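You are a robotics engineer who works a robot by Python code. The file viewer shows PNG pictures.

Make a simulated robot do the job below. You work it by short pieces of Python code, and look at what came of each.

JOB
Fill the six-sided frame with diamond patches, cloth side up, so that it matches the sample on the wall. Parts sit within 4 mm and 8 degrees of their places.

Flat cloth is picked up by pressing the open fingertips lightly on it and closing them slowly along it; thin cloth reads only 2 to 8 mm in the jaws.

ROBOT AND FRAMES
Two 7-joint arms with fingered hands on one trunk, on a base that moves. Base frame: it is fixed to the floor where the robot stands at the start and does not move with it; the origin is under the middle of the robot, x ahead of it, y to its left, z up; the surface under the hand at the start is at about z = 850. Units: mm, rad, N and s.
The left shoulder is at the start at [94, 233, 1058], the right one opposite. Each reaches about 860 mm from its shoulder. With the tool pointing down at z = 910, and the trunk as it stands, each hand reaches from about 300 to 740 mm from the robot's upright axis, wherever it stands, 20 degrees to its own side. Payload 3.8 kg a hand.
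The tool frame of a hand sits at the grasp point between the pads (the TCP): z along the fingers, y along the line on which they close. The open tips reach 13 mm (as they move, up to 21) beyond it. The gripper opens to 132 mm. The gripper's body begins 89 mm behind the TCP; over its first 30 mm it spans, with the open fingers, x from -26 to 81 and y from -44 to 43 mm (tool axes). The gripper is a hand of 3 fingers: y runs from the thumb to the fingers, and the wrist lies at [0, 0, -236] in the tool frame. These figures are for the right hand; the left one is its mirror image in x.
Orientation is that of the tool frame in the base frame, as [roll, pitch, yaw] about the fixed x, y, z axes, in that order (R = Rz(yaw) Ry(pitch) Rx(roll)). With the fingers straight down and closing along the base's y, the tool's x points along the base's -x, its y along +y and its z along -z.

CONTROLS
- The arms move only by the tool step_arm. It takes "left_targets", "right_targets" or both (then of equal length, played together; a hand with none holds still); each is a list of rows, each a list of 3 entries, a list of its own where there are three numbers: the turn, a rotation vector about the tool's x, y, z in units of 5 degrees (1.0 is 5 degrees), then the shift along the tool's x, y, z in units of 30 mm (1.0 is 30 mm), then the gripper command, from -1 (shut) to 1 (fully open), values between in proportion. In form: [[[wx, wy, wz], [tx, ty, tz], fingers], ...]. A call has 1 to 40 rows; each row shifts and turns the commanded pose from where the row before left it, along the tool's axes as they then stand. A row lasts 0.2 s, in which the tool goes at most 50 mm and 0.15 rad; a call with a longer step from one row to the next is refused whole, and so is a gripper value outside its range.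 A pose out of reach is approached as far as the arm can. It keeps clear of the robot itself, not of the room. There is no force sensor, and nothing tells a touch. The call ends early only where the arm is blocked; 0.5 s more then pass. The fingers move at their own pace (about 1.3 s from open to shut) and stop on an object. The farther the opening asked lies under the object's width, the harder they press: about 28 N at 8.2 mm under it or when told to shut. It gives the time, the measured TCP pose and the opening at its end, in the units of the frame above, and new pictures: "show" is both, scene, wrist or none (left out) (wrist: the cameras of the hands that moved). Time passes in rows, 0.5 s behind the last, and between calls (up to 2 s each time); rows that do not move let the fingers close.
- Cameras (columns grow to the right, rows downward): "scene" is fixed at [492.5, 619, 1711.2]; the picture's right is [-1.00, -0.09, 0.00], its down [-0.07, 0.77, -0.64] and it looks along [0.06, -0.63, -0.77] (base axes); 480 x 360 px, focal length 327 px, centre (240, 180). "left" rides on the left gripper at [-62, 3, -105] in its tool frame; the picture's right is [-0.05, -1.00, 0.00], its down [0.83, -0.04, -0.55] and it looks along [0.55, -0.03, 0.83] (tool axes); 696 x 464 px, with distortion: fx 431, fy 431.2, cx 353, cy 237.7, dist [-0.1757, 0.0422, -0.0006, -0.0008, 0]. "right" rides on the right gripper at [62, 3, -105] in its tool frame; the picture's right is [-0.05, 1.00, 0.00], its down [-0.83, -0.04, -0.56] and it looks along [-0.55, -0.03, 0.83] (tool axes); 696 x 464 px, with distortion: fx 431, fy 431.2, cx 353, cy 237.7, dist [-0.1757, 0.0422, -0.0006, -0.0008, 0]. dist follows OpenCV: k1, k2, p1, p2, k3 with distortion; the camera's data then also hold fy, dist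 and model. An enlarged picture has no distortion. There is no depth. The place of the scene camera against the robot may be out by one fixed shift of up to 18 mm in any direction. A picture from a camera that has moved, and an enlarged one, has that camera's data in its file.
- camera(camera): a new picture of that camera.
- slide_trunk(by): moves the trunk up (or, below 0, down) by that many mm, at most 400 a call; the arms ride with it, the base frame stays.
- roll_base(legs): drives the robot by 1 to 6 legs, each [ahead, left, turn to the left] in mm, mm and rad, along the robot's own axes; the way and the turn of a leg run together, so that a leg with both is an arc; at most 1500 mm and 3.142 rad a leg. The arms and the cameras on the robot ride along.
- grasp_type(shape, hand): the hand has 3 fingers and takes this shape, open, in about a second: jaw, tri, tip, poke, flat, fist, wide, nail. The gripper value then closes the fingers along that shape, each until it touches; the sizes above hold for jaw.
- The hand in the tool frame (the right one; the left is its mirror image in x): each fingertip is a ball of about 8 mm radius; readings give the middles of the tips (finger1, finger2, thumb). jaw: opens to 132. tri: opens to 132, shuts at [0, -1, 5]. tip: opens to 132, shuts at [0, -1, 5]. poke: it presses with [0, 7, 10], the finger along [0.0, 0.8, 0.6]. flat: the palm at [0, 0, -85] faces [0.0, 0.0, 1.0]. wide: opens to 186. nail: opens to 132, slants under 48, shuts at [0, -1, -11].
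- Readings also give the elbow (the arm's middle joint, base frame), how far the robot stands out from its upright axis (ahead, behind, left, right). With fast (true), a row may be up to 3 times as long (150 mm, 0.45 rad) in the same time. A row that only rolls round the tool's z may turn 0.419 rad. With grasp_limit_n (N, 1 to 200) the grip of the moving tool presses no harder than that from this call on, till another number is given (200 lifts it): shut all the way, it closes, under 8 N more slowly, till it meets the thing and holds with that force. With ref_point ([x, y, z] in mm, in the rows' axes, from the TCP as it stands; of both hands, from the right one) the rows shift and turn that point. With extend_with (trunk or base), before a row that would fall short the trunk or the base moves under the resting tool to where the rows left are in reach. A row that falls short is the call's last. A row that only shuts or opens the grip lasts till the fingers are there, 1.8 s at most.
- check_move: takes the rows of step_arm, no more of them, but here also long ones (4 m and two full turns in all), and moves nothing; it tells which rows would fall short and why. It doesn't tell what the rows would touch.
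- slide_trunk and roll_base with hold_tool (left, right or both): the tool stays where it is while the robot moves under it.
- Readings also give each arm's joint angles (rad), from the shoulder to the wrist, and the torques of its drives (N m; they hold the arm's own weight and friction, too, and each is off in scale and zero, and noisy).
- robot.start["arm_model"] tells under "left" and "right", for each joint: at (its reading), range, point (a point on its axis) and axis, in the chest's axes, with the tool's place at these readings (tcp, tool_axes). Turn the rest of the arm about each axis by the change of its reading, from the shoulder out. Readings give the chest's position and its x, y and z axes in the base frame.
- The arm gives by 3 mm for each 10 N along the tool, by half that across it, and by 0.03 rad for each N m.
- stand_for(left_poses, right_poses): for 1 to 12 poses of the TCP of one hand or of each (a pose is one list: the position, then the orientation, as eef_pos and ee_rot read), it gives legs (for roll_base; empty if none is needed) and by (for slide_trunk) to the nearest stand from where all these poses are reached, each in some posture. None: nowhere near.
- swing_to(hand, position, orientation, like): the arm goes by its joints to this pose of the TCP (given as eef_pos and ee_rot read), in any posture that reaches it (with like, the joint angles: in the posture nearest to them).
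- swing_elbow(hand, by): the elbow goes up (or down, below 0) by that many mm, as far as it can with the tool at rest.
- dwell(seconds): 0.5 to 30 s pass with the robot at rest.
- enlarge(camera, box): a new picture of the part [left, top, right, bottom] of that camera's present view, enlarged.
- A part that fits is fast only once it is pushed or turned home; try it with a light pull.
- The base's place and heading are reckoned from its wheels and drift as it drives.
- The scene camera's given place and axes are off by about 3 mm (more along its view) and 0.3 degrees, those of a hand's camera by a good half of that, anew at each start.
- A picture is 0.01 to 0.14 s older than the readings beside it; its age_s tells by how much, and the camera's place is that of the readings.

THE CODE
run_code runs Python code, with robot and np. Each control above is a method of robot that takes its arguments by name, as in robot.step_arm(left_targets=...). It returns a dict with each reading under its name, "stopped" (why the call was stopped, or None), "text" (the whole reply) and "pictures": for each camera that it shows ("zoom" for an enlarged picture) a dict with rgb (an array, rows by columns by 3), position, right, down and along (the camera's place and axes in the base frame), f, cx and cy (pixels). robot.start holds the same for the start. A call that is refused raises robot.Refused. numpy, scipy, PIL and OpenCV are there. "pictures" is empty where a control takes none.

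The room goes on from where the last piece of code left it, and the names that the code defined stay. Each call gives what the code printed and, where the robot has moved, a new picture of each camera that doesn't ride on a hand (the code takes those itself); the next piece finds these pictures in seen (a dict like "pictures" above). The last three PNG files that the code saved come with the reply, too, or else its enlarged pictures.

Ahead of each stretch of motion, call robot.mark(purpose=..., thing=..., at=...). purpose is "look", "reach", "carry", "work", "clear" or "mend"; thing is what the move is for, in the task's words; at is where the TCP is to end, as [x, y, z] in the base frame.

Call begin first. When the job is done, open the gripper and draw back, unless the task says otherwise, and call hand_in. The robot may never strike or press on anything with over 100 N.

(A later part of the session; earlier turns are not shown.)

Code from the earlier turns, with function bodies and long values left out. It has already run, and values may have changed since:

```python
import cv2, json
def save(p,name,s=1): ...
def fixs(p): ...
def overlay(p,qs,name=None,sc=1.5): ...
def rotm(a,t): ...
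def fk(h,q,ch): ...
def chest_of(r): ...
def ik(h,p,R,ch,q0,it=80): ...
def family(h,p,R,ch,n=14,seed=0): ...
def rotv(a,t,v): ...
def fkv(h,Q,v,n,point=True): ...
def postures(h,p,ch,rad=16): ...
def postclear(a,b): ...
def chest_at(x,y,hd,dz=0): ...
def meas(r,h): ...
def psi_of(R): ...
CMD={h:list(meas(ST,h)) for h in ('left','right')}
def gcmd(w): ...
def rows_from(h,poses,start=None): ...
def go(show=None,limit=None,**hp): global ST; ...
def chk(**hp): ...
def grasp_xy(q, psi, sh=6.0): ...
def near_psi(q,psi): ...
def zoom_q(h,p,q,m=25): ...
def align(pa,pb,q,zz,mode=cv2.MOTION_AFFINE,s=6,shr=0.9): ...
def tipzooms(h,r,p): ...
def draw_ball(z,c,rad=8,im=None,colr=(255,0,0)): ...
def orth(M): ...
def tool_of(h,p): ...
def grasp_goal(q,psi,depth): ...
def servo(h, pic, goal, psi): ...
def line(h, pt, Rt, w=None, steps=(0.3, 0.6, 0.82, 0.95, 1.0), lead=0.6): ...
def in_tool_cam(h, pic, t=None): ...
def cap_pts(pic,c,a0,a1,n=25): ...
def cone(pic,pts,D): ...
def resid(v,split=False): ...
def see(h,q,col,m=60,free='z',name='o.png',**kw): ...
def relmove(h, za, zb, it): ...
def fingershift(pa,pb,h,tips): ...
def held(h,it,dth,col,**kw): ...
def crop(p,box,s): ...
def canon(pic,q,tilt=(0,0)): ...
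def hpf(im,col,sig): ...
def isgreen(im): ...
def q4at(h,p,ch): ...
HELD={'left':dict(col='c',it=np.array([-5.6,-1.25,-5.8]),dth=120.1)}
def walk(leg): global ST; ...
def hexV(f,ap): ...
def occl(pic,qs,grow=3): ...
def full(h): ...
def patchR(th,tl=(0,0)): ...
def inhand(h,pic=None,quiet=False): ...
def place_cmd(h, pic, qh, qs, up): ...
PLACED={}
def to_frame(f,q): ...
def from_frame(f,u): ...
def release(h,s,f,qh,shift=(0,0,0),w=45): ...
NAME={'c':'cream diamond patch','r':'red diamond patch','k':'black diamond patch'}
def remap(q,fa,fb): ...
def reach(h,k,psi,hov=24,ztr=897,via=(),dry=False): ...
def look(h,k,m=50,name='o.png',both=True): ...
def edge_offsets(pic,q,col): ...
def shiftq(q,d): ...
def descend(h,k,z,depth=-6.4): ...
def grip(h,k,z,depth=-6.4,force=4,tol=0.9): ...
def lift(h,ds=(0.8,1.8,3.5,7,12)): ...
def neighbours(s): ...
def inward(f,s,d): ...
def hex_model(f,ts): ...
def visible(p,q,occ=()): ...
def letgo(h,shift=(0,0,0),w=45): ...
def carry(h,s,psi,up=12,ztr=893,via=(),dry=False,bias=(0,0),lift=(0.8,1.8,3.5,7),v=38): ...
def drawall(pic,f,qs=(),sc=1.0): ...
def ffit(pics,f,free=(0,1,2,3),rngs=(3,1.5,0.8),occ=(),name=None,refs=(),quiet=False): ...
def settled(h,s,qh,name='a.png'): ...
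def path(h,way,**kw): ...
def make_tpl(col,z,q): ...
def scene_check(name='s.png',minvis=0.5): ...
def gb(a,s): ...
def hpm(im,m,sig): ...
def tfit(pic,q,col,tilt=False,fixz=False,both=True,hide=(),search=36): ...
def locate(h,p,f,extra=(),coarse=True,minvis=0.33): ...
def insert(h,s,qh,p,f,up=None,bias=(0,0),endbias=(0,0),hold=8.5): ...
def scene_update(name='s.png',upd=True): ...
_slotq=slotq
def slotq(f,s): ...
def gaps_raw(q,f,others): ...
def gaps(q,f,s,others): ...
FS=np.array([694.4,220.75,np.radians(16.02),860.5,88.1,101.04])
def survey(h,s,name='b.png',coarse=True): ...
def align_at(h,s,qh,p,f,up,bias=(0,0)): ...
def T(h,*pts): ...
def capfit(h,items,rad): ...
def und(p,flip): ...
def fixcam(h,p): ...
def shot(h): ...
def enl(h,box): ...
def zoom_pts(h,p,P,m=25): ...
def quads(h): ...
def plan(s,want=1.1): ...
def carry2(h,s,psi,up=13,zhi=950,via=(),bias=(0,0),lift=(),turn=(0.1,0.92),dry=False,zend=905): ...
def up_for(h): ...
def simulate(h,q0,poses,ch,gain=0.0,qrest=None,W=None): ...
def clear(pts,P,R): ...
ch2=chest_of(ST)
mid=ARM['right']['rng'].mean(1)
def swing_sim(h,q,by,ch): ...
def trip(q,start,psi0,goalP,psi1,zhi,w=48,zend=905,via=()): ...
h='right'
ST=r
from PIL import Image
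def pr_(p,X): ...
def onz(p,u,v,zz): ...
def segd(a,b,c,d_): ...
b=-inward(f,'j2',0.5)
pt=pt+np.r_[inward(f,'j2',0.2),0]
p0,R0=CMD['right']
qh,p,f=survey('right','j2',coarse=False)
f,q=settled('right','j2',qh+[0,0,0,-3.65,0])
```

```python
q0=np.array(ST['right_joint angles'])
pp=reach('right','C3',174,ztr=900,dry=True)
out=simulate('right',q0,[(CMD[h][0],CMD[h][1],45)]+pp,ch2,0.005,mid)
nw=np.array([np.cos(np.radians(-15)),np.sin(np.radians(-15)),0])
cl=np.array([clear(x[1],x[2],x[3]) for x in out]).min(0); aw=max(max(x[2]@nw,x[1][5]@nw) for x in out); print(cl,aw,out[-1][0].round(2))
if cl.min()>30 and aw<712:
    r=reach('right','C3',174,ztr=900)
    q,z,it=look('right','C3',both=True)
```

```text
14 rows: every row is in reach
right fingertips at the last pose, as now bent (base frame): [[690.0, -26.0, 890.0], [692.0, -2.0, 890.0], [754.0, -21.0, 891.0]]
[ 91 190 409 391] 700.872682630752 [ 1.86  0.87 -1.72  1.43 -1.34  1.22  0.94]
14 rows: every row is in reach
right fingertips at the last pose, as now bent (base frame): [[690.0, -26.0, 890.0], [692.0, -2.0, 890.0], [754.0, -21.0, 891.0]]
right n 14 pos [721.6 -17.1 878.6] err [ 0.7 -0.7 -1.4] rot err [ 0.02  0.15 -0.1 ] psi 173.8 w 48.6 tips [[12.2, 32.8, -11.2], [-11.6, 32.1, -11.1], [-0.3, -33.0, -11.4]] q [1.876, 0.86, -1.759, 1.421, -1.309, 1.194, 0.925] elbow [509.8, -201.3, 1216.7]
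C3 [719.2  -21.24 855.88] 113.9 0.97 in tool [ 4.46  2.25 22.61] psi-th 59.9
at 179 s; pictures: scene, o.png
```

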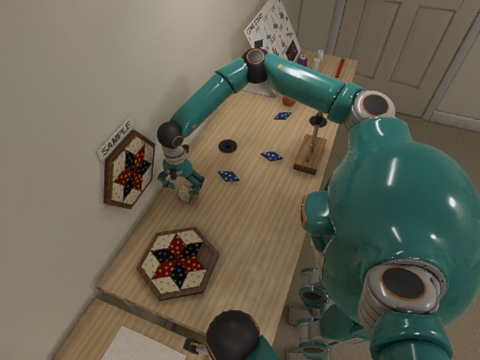

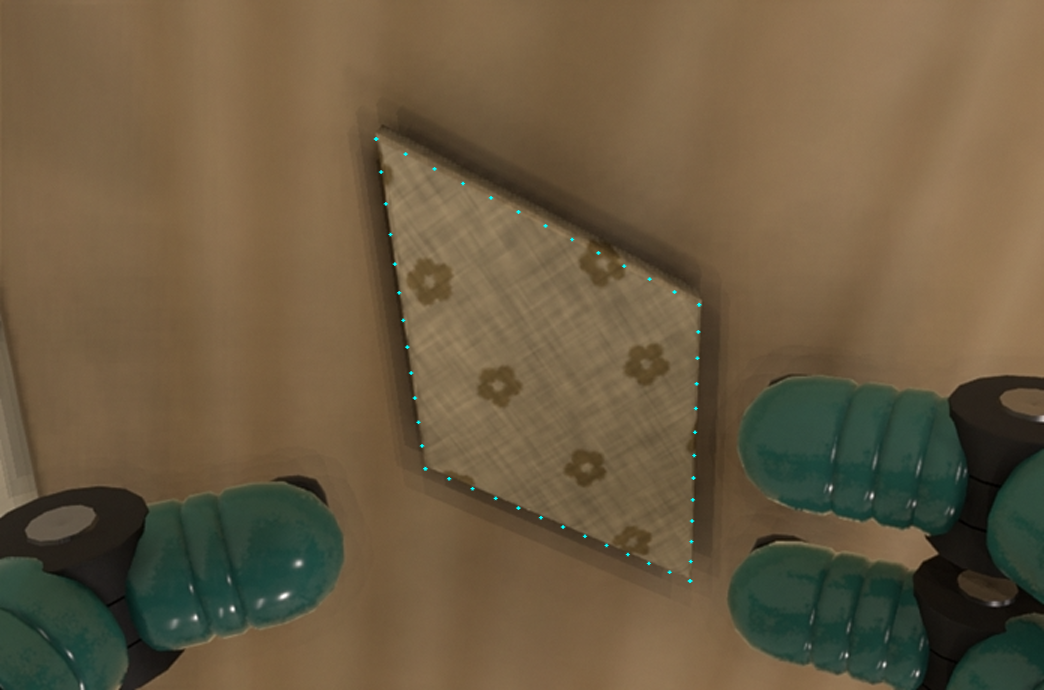

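```python
zs9=fixs(robot.enlarge(camera='scene',box=[100,115,220,225])['pictures']['zoom']); save(zs9,'s.png',2)
scn=fixs(robot.camera(camera='scene')['pictures']['scene'])
def onwall(p,u,v,a):
    d=p['along']+(u-p['cx'])/p['f']*p['right']+(v-p['cy'])/p['f']*p['down']; t=(a-p['position']@nw)/(d@nw); return p['position']+t*d
for u,v in [(137,132),(155,145),(152,181),(131,208),(104,204),(105,163)]: print(onwall(scn,u,v,783).round(0))
```

```text
[ 811.    0. 1132.]
[ 796.  -53. 1034.]
[812.   4. 934.]
[841. 114. 944.]
[ 859.  181. 1055.]
[ 845.  128. 1148.]
at 179 s; pictures: s.png
```

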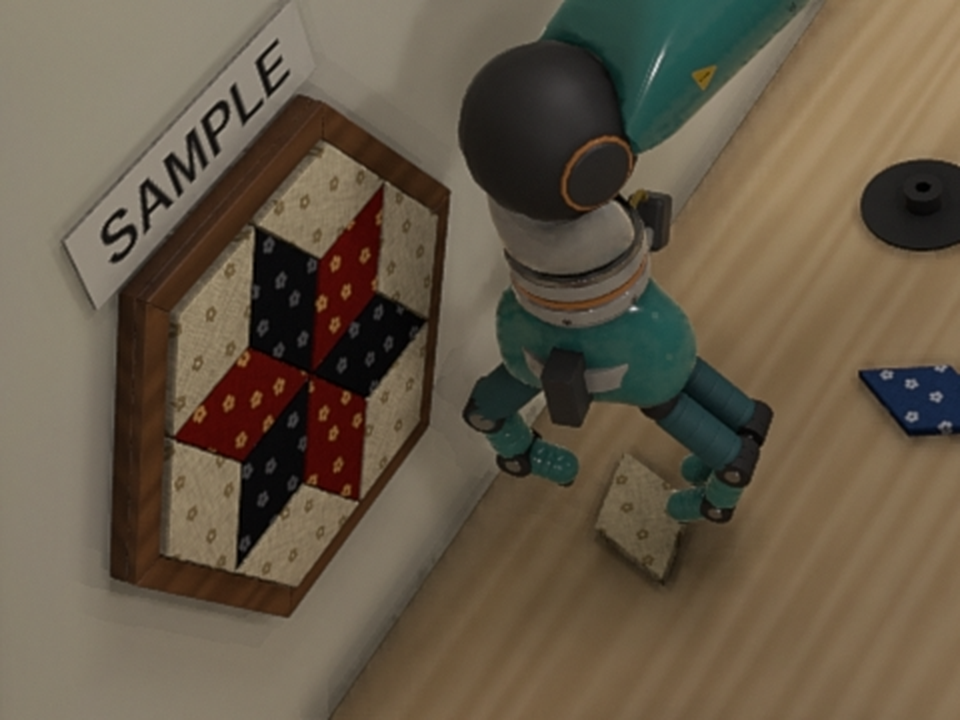

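```python
r=descend('right','C3',z,depth=-6.0)
q,z,it=look('right','C3',both=False)
```

```text
right n 4 pos [718.8 -16.1 851.2] err [ 0.8 -1.6 -0.2] rot err [ 0.12  0.29 -0.21] psi 173.9 w 48.6 tips [[12.2, 32.8, -11.2], [-11.6, 32.1, -11.1], [-0.3, -33.0, -11.4]] q [1.834, 0.838, -1.773, 1.417, -1.34, 1.15, 0.942] elbow [511.9, -199.7, 1204.1]
C3 [718.98 -19.29 856.71] 114.0 0.97 in tool [ 5.24 -1.35 -5.58] psi-th 59.81
at 180 s; pictures: scene, o.png
```

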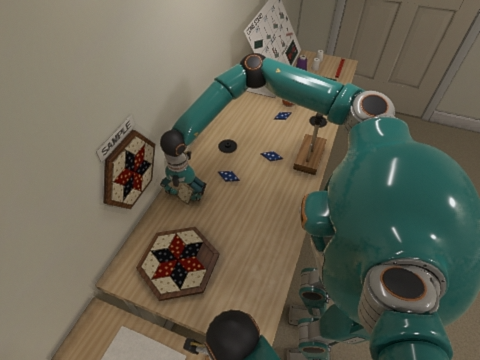

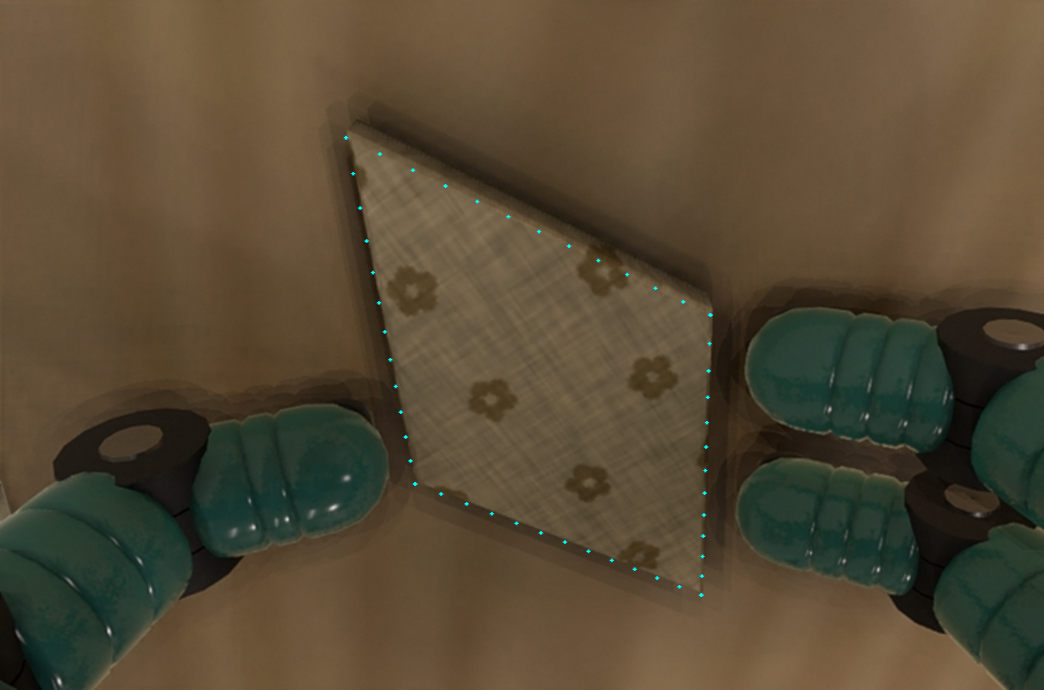

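```python
r=grip('right','C3',z,depth=-6.5,force=7.5)
if 33<r['right_grip_width']<38.5:
    r=lift('right',(0.6,1.2,1.9,2.8,4.5,8,13))
print(HELD['right'])
```

```text
right n 2 pos [719.9 -13.4 849.9] err [ 1.3  0.4 -0.6] rot err [0.16 0.39 0.06] psi 174.1 w 35.7 tips [[11.9, 25.5, -10.7], [-12.0, 24.8, -11.2], [-0.2, -28.2, -12.0]] q [1.833, 0.833, -1.772, 1.41, -1.342, 1.15, 0.934] elbow [512.1, -197.4, 1205.7]
C3 [719.46 -19.36 857.12] 113.7 0.89 in tool [ 6.89 -1.24 -7.11] psi-th 60.47
right n 7 pos [719.3 -14.9 861.9] err [ 0.7 -1.1 -1.6] rot err [0.16 0.39 0.06] psi 174.1 w 34.4 tips [[11.9, 25.5, -10.7], [-12.0, 24.8, -11.2], [-0.2, -28.2, -12.0]] q [1.861, 0.84, -1.791, 1.417, -1.312, 1.154, 0.925] elbow [510.8, -198.6, 1212.6]
in hand [ 6.67 -1.03 -5.43] 60.09 tilt [-0.2 -1.1] 0.86
{'col': 'c', 'it': array([ 6.67, -1.03, -5.43]), 'dth': np.float64(60.08611488083244), 'known': True, 'R': array([[-0.87,  0.5 ,  0.01],
       [ 0.5 ,  0.87,  0.02],
       [ 0.  ,  0.02, -1.  ]]), 'cc': 0.86}
at 184 s; pictures: scene, a.png
```

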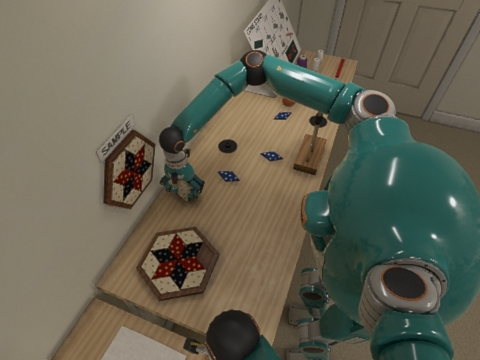

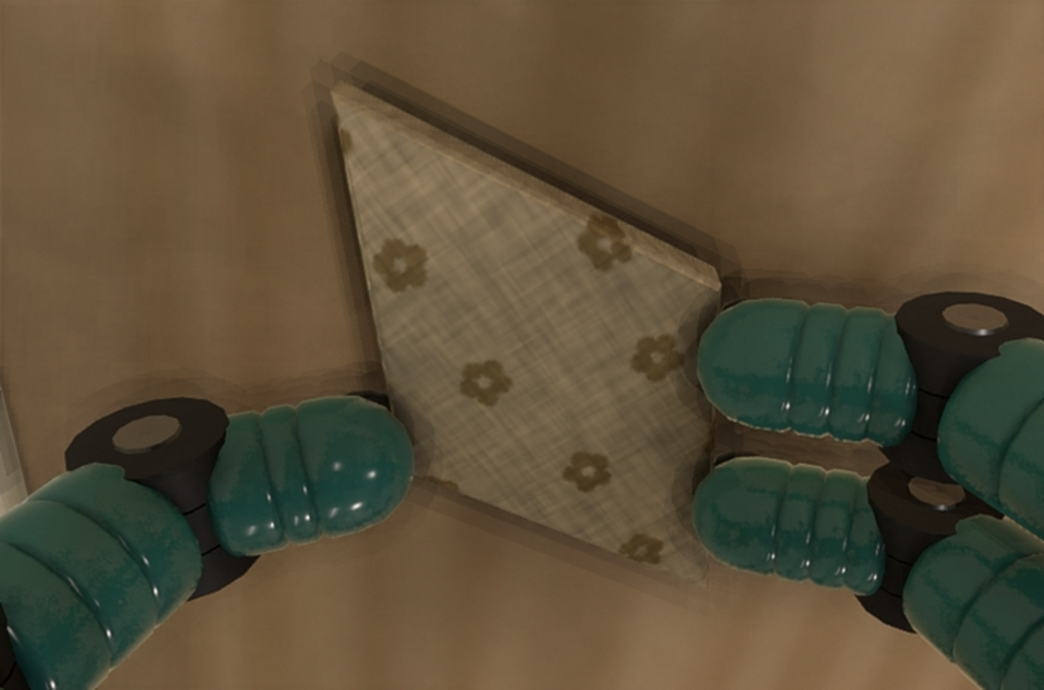

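```python
qh,p,z=inhand('right')
scene_update()
plan('j3',want=1.4)
if HELD['right']['it'][2]<-4.6:
    r=carry2('right','j3',166,up=12,zhi=898,bias=(0,0),zend=898)
    qh,p,f=survey('right','j3')
    zz=zoom_q('right',p,qh,45); overlay(zz,[qh],'o.png')
```

```text
in hand [ 6.67 -1.02 -5.43] 60.09 tilt [-0.2 -1.2] 0.86
j1 0.96 off place [-0.02  0.39  0.14] change [-0.  0.] 
j0 0.95 off place [-0.38  0.96  0.31] change [0. 0.] 
j5 0.95 off place [0.52 1.47 0.08] change [ 0. -0.] 
j4 0.95 off place [ 0.21 -0.03  0.24] change [ 0.01 -0.  ] 
k0 0.99 off place [1.03 0.82 0.47] change [ 0.   -0.01] 
k5 0.98 off place [ 0.78  0.21 -0.26] change [-0.  0.] 
k1 0.99 off place [0.7  0.08 0.87] change [-0.  0.] 
k2 0.99 off place [ 1.15 -0.09  0.57] change [-0.  0.] 
k4 0.98 off place [ 0.45  0.19 -0.1 ] change [-0.  0.] 
k3 0.99 off place [ 1.8  -0.38  0.73] change [ 0.02 -0.12] 
j2 0.96 off place [ 0.06 -0.55 -0.28] change [ 0.25 -0.17] 
target j3 shift [0.88 0.38] [(-14, 'k4', [1.2, 1.4]), (46, 'k3', [1.7, 1.3]), (166, 'rim', [1.2, 1.4]), (-134, 'rim', [1.4, 1.6])]
11 rows: every row is in reach
right fingertips at the last pose, as now bent (base frame): [[593.0, 195.0, 882.0], [599.0, 219.0, 882.0], [648.0, 194.0, 882.0]]
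right n 11 pos [621.  202.  869.9] err [ 0.8  0.4 -1.7] rot err [0.07 0.2  0.28] psi 166.2 w 34.4 tips [[11.9, 25.5, -10.7], [-12.0, 24.8, -11.2], [-0.2, -28.2, -12.0]] q [2.007, 0.428, -1.756, 1.508, -1.3, 1.143, 1.576] elbow [537.4, -61.0, 1225.3]
in hand [ 6.6  -1.05 -5.47] 60.06 tilt [-0.1  0.2] 0.88
frame [690.83 217.35 862.64] 15.76 2:23/0.40 3:28/-0.03 6:19/0.03 7:55/-0.18 8:27/0.13 11:8/0.46 13:10/-0.03 14:14/0.12 15:14/0.09
  ref j1 xy at model height [0.25 0.51] deg 0.25 dz 0.19 0.81 0.99
  ref j4 xy at model height [ 0.39 -0.31] deg 0.11 dz 1.06 0.97 0.97
  ref k5 xy at model height [ 0.58 -0.01] deg 0.09 dz 0.34 0.98 0.84
  ref k1 xy at model height [0.44 0.44] deg 0.12 dz -0.25 0.91 0.55
  ref k2 xy at model height [0.16 0.3 ] deg 0.13 dz -0.11 0.99 1.0
  ref k4 xy at model height [ 0.17 -0.  ] deg 0.08 dz 0.29 0.85 0.67
  ref k3 xy at model height [-0.01  0.11] deg 0.05 dz -0.06 0.98 0.76
  ref j2 xy at model height [-0.12  0.15] deg 0.08 dz 0.32 0.96 0.99
to place [ -1.92   1.21  -0.43 -10.83] gaps [(166, 'rim', [3.0, 3.6]), (-134, 'rim', [1.8, 2.4]), (-14, 'k4', [-1.3, -0.7]), (46, 'k3', [1.2, 1.1])]
at 186 s; pictures: scene, s.png, b.png, o.png
```

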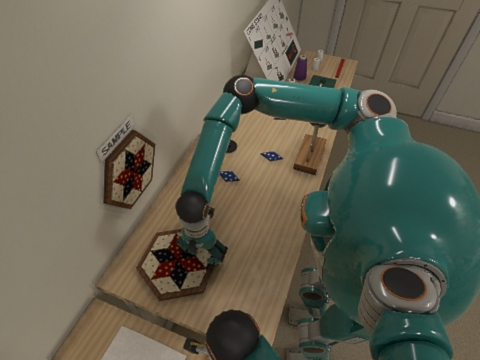

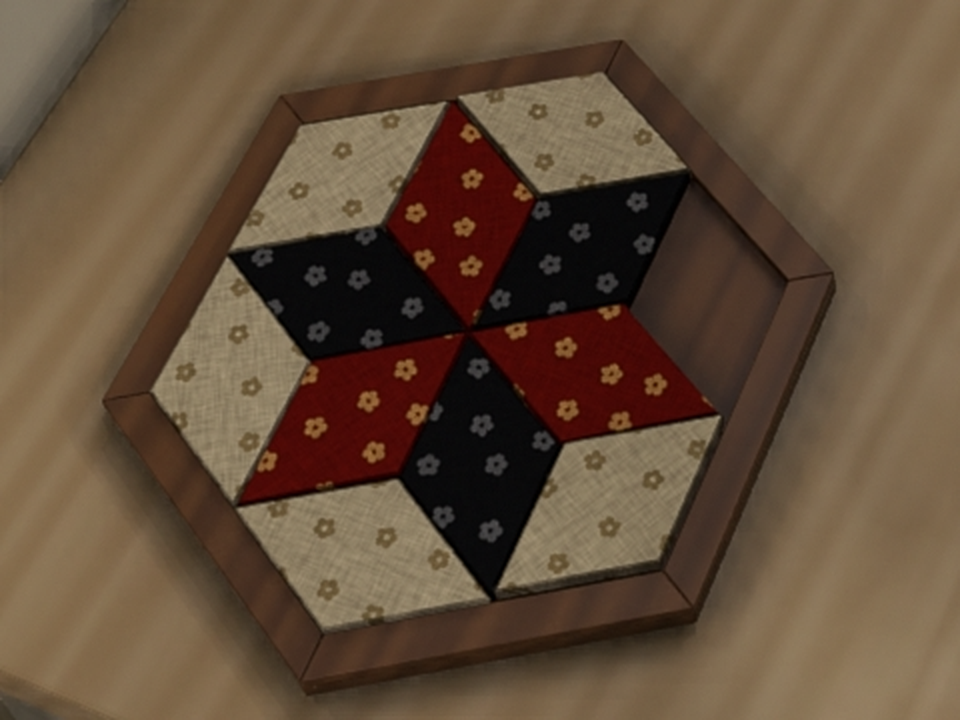

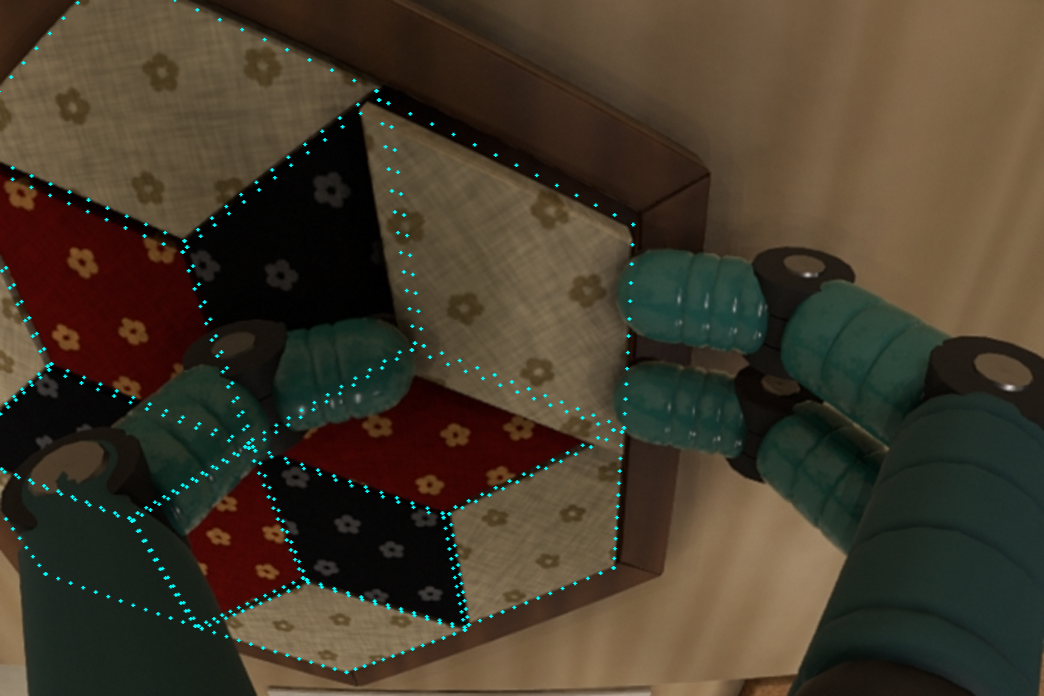

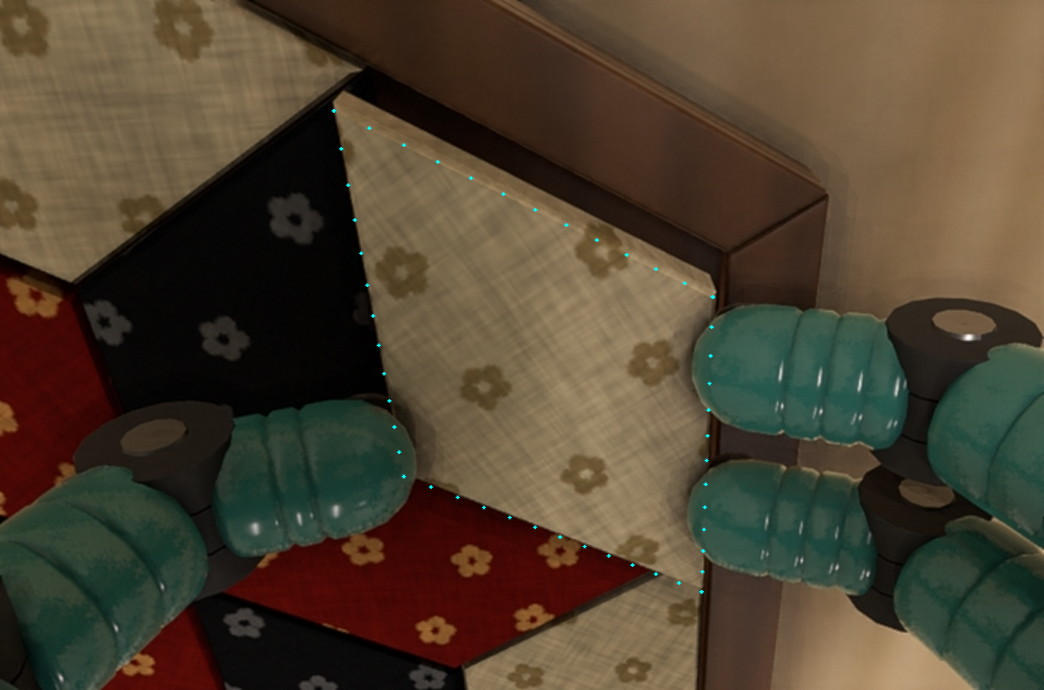

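```python
robot.mark(purpose='carry',thing=NAME['c'],at=[618.5,203,863.5])
b=-inward(f,'j3',0.4)
r=insert('right','j3',qh,p,f,up=5.5,bias=b,endbias=b,hold=9.5)
qh,p,f=survey('right','j3',coarse=False)
```

```text
to go [-1.92  1.21 -5.33] turn -0.43
right n 4 pos [619.8 201.5 865.8] err [ 1.8 -1.2 -0.5] rot err [-0.15  0.33  0.14] psi 165.8 w 34.4 tips [[11.9, 25.5, -10.7], [-12.0, 24.8, -11.2], [-0.2, -28.2, -12.0]] q [2.002, 0.422, -1.761, 1.508, -1.307, 1.134, 1.59] elbow [538.4, -56.1, 1221.0]
in hand [ 6.58 -1.05 -5.43] 60.06 tilt [0.  0.3] 0.88
frame [690.71 215.99 861.55] 15.69 2:19/0.38 3:28/-0.14 6:16/-0.11 7:54/-0.08 8:29/0.19 11:5/0.21 12:2/-0.70 13:10/0.04 14:14/0.33 15:14/0.08
  ref j1 xy at model height [0.28 0.46] deg 0.17 dz 0.38 0.74 0.96
  ref j4 xy at model height [ 0.51 -0.34] deg 0.13 dz 0.94 0.97 0.93
  ref k5 xy at model height [ 0.69 -0.03] deg 0.1 dz 0.27 0.99 0.78
  ref k1 xy at model height [0.43 0.4 ] deg 0.07 dz -0.7 0.91 0.44
  ref k2 xy at model height [0.25 0.34] deg 0.11 dz -0.04 0.99 0.99
  ref k4 xy at model height [ 0.31 -0.03] deg 0.08 dz 0.25 0.8 0.67
  ref k3 xy at model height [0.09 0.18] deg 0.05 dz -0.03 0.96 0.9
  ref j2 xy at model height [-0.02  0.27] deg 0.06 dz 0.36 0.97 1.0
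to place [ 0.22 -0.17  0.01 -6.47] gaps [(166, 'rim', [0.9, 1.1]), (-134, 'rim', [1.4, 1.6]), (-14, 'k4', [1.4, 1.6]), (46, 'k3', [1.8, 1.3])]
at 187 s; pictures: scene, b.png
```

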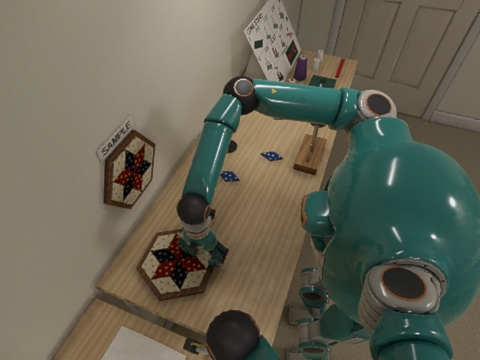

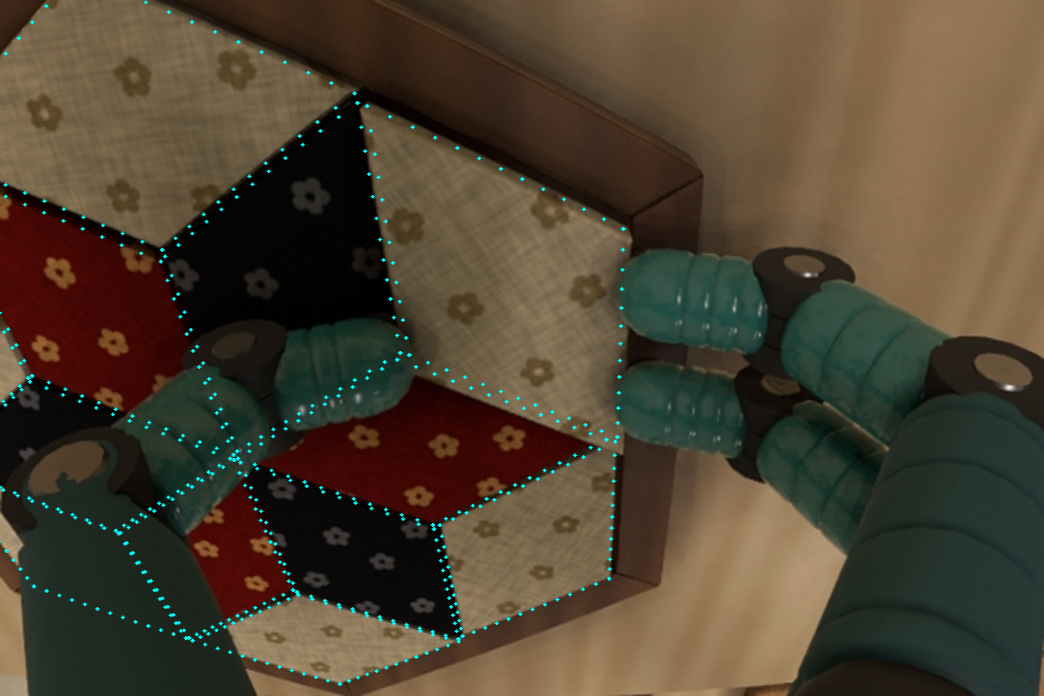

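```python
pt,Rt=place_cmd('right',p,qh,slotq(f,'j3'),3.6); pt=pt+np.r_[0.3*np.cos(np.radians(-14)),0.3*np.sin(np.radians(-14)),0]; p0,R0=CMD['right']
r=go(right=[(np.r_[pt[:2],p0[2]-1.2],R0,0),(pt,R0,0)])
qh,p,f=survey('right','j3',coarse=False)
```

```text
to go [ 0.22 -0.17 -2.87] turn 0.01
right n 2 pos [618.6 204.1 862.4] err [ 0.1  1.7 -1. ] rot err [-0.18  0.22  0.14] psi 165.8 w 34.4 tips [[11.9, 25.5, -10.7], [-12.0, 24.8, -11.2], [-0.2, -28.2, -12.0]] q [2.0, 0.417, -1.763, 1.504, -1.311, 1.133, 1.592] elbow [539.5, -55.5, 1222.7]
in hand [ 6.61 -0.93 -5.49] 60.06 tilt [-0.1 -0.1] 0.88
frame [692.37 218.03 861.29] 15.68 2:20/0.36 3:28/0.09 6:17/0.02 7:54/-0.13 8:28/0.13 11:4/0.21 12:2/-0.65 13:9/0.05 14:14/0.12 15:14/-0.05
  ref j1 xy at model height [0.22 0.46] deg 0.2 dz 0.27 0.71 0.95
  ref j4 xy at model height [ 0.13 -0.31] deg 0.1 dz 0.6 0.97 0.91
  ref k5 xy at model height [ 0.31 -0.11] deg -0.0 dz 0.12 0.99 0.76
  ref k1 xy at model height [0.24 0.26] deg -0.02 dz -0.58 0.91 0.39
  ref k2 xy at model height [0.08 0.19] deg 0.05 dz -0.02 0.99 1.0
  ref k4 xy at model height [-0.02  0.02] deg 0.06 dz 0.02 0.8 0.67
  ref k3 xy at model height [-0.03  0.1 ] deg -0.13 dz -0.3 0.97 0.9
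  ref j2 xy at model height [0.47 0.73] deg 0.08 dz 0.32 0.97 1.0
to place [-0.03 -1.04  0.04 -4.04] gaps [(166, 'rim', [1.0, 1.1]), (-134, 'rim', [2.2, 2.3]), (-14, 'k4', [1.4, 1.6]), (46, 'k3', [1.0, 0.5])]
at 188 s; pictures: scene, b.png
```

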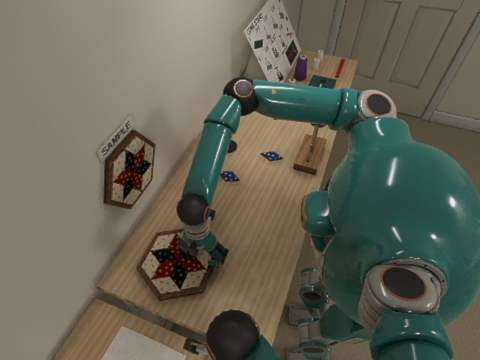

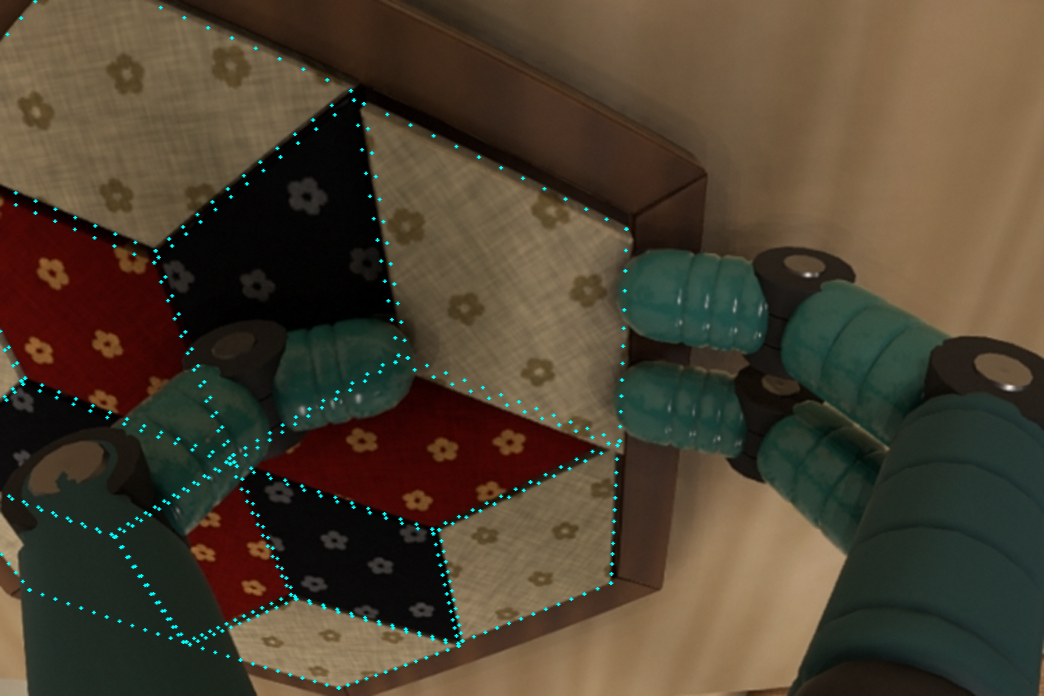

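```python
r=letgo('right',(0.0,-0.7,-0.2))
f,q=settled('right','j3',qh+[0,-0.7,0,-4.0,0])
```

```text
right n 2 pos [618.3 203.3 863.5] err [-0.2  1.6  0.3] rot err [-0.11  0.02  0.14] psi 165.8 w 46.1 tips [[11.4, 30.7, -10.8], [-11.8, 29.8, -9.5], [-0.7, -32.6, -12.3]] q [2.0, 0.421, -1.765, 1.513, -1.312, 1.129, 1.597] elbow [537.6, -56.4, 1220.3]
frame [692.01 216.22 861.95] 15.74 2:22/0.36 6:16/-0.02 7:55/-0.14 8:30/0.13 11:3/0.26 13:9/0.03 14:14/0.08 15:14/0.00
  ref j1 xy at model height [0.2  0.48] deg 0.27 dz 0.47 0.75 0.98
  ref j4 xy at model height [ 0.32 -0.29] deg 0.13 dz 0.8 0.97 0.92
  ref k5 xy at model height [ 0.51 -0.02] deg 0.08 dz 0.22 0.98 0.7
  ref k1 xy at model height [0.36 0.39] deg 0.1 dz -0.26 0.9 0.52
  ref k2 xy at model height [0.1  0.29] deg 0.12 dz -0.08 0.99 1.0
  ref k4 xy at model height [ 0.16 -0.03] deg 0.05 dz 0.25 0.87 0.62
  ref k3 xy at model height [0.06 0.23] deg -0.12 dz -0.06 0.99 0.96
  ref j2 xy at model height [0.49 0.84] deg 0.09 dz 0.35 0.97 1.0
placed j3 off (x,y,deg,z) [-0.76  0.23 -0.12  0.39] tilt [-0.1 -0.1] 0.96 gaps [(166, 'rim', [0.4, 0.5]), (-134, 'rim', [1.0, 1.2]), (-14, 'k4', [2.0, 2.2]), (46, 'k3', [2.1, 1.6])]
at 189 s; pictures: scene, a.png
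```

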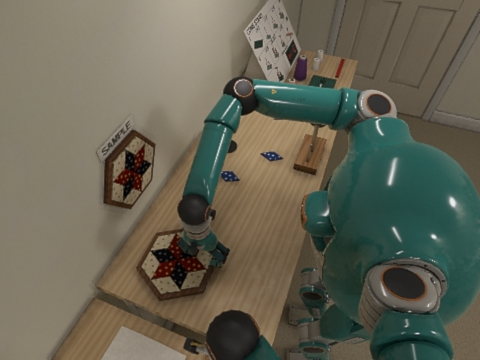

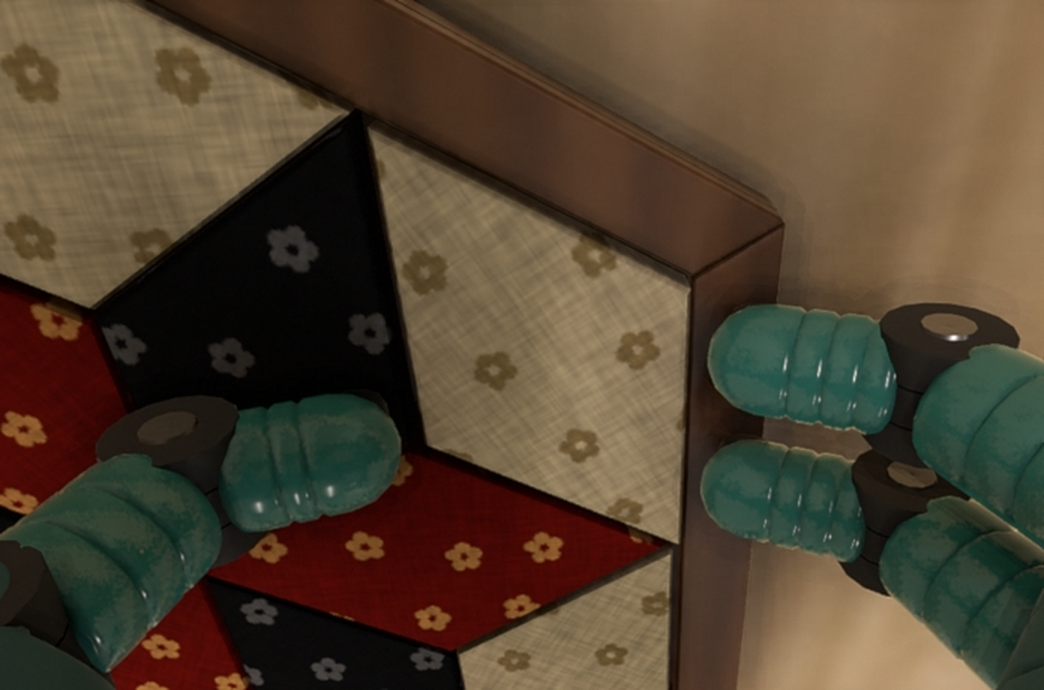

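```python
p0,R0=CMD['right']; q0=np.array(ST['right_joint angles'])
end=[585,20,1010]
pp=path('right',[[p0[0],p0[1],935],end],w=132,rnd=30,v0=8,wat=0.12)
out=simulate('right',q0,[(p0,R0,45)]+pp,ch2,0.005,mid); cl=np.array([clear(x[1],x[2],x[3]) for x in out]).min(0); print(cl,[ (x[0].round(0).tolist(),x[2]) for x in pp])
r=chk(right=pp)
if cl.min()>40 and 'every row is in reach' in r['text']:
    robot.mark(purpose='clear',thing='six-sided frame',at=end)
    r=go(right=pp)
    zsn=scene_update()
    for k,(col,u) in PLACED.items():
        q=from_frame(FS,u); q2,cc,tl=tfit(zsn,q,col,tilt=True,both=False,search=18); d=q-_slotq(FS,k); d[2]=np.degrees((d[2]+np.pi/2)%np.pi-np.pi/2)
        print(k,col,'off nominal mm',round(float(np.hypot(*d[:2])),2),'deg',round(d[2],2),'tilt',tl)
```

```text
[109 214 316 280] [([619.0, 202.0, 872.0], 45), ([619.0, 202.0, 891.0], 45), ([618.0, 199.0, 921.0], 132), ([613.0, 172.0, 947.0], 132), ([606.0, 136.0, 962.0], 132), ([600.0, 99.0, 977.0], 132), ([594.0, 69.0, 990.0], 132), ([590.0, 45.0, 1000.0], 132), ([587.0, 29.0, 1006.0], 132), ([585.0, 21.0, 1009.0], 132), ([585.0, 20.0, 1010.0], 132)]
11 rows: every row is in reach
right fingertips at the last pose, as now bent (base frame): [[553.0, 15.0, 1021.0], [559.0, 39.0, 1020.0], [617.0, 12.0, 1021.0]]
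right n 11 pos [ 583.7   21.2 1007.7] err [-1.3  1.2 -2.3] rot err [-0.08  0.13  0.08] psi 165.8 w 132.0 tips [[12.0, 74.0, 5.5], [-11.9, 74.0, 5.9], [0.6, -75.6, 3.9]] q [2.147, 1.082, -1.682, 1.983, -1.19, 1.323, 1.433] elbow [457.6, -237.0, 1310.2]
j1 0.96 off place [-0.02  0.39  0.13] change [ 0. -0.] 
j0 0.95 off place [-0.38  0.96  0.31] change [ 0. -0.] 
j5 0.95 off place [0.53 1.47 0.07] change [ 0.01 -0.  ] 
j4 0.95 off place [ 0.21 -0.03  0.24] change [ 0. -0.] 
k0 0.99 off place [1.03 0.82 0.47] change [ 0.   -0.01] 
k5 0.99 off place [ 0.79  0.21 -0.24] change [ 0.01 -0.  ] 
k1 0.99 off place [0.71 0.08 0.89] change [ 0.01 -0.  ] 
k2 0.99 off place [ 1.15 -0.1   0.56] change [ 0.   -0.01] 
k4 0.99 off place [ 0.5   0.16 -0.17] change [ 0.05 -0.03] 
k3 0.99 off place [ 1.87 -0.24  0.47] change [0.08 0.14] 
j2 0.96 off place [ 0.69  0.15 -0.33] change [0.63 0.7 ] 
j3 0.95 off place [-0.54  0.52 -0.2 ] change [0.22 0.29] 
j1 c off nominal mm 0.39 deg 0.13 tilt [0.2 0.1]
j0 c off nominal mm 1.03 deg 0.31 tilt [-0.  -0.1]
j5 c off nominal mm 1.56 deg 0.07 tilt [0. 0.]
j4 c off nominal mm 0.21 deg 0.24 tilt [0.  0.2]
k0 k off nominal mm 1.32 deg 0.47 tilt [-0.   0.4]
k5 r off nominal mm 1.02 deg 0.0 tilt [0.1 0.6]
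k1 r off nominal mm 0.27 deg 0.92 tilt [-0.3 -0.1]
k2 k off nominal mm 0.99 deg 0.35 tilt [0.2 0.3]
k4 k off nominal mm 0.85 deg -0.08 tilt [-0.2 -0.1]
k3 r off nominal mm 2.24 deg 0.5 tilt [-0.4  0.9]
j2 c off nominal mm 1.42 deg 0.05 tilt [ 0.1 -0.2]
j3 c off nominal mm 0.95 deg 0.05 tilt [ 0.1 -0.1]
at 192 s; pictures: scene, s.png
```

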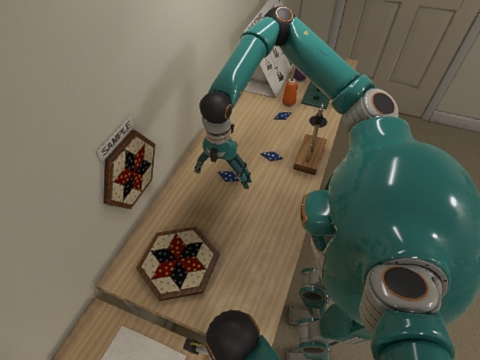

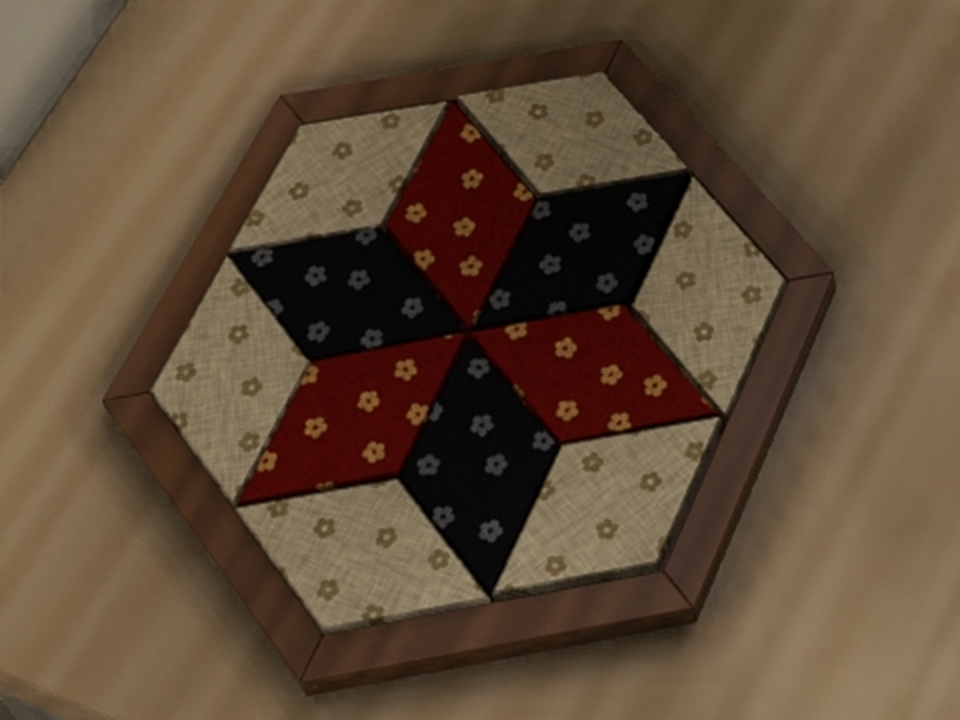

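```python
za_=fixs(robot.enlarge(camera='scene',box=[90,118,170,218])['pictures']['zoom'])
zb_=fixs(robot.enlarge(camera='scene',box=[205,60,355,190])['pictures']['zoom']); save(zb_,'b.png',2)
def rect(p,c,ex,ey,m=125,n=500):
    u=np.linspace(-m,m,n); U,V=np.meshgrid(u,-u); X=np.array(c)+U[...,None]*np.array(ex)+V[...,None]*np.array(ey); d=X-p['position']; zc=d@p['along']
    return cv2.remap(p['rgb'],(p['cx']+p['f']*(d@p['right'])/zc).astype(np.float32),(p['cy']+p['f']*(d@p['down'])/zc).astype(np.float32),cv2.INTER_CUBIC)
ex=[nw[1],-nw[0],0]
S=rect(za_,[827,62,1040],ex,[0,0,1],140); F=rect(zsn,[FS[0],FS[1],864],ex,nw)
Image.fromarray(np.hstack([S,F])).save('a.png')
```

```text
at 192 s; pictures: b.png, a.png
```

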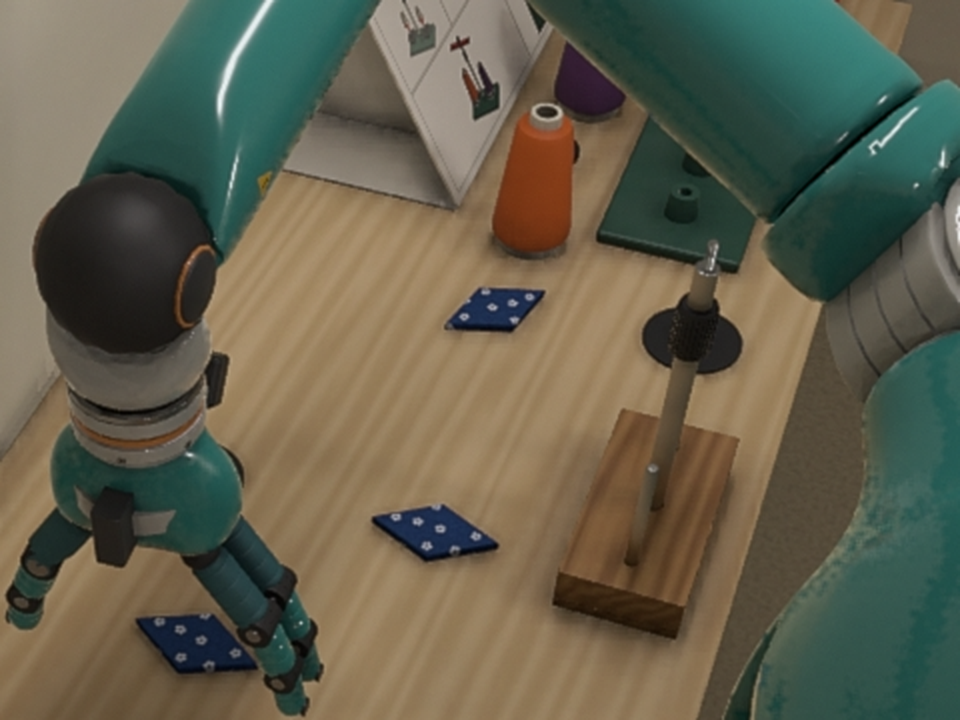

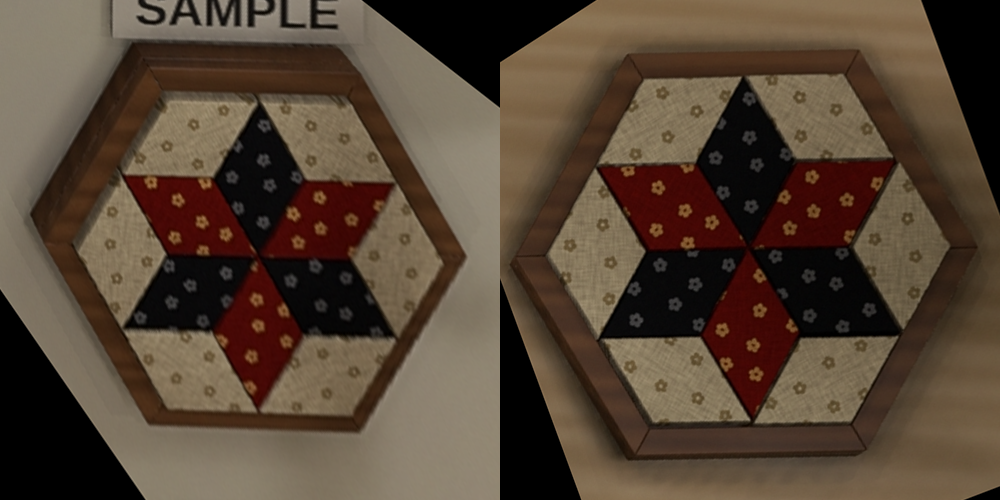

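Request:
hand_in()

```text
Handed in.
```

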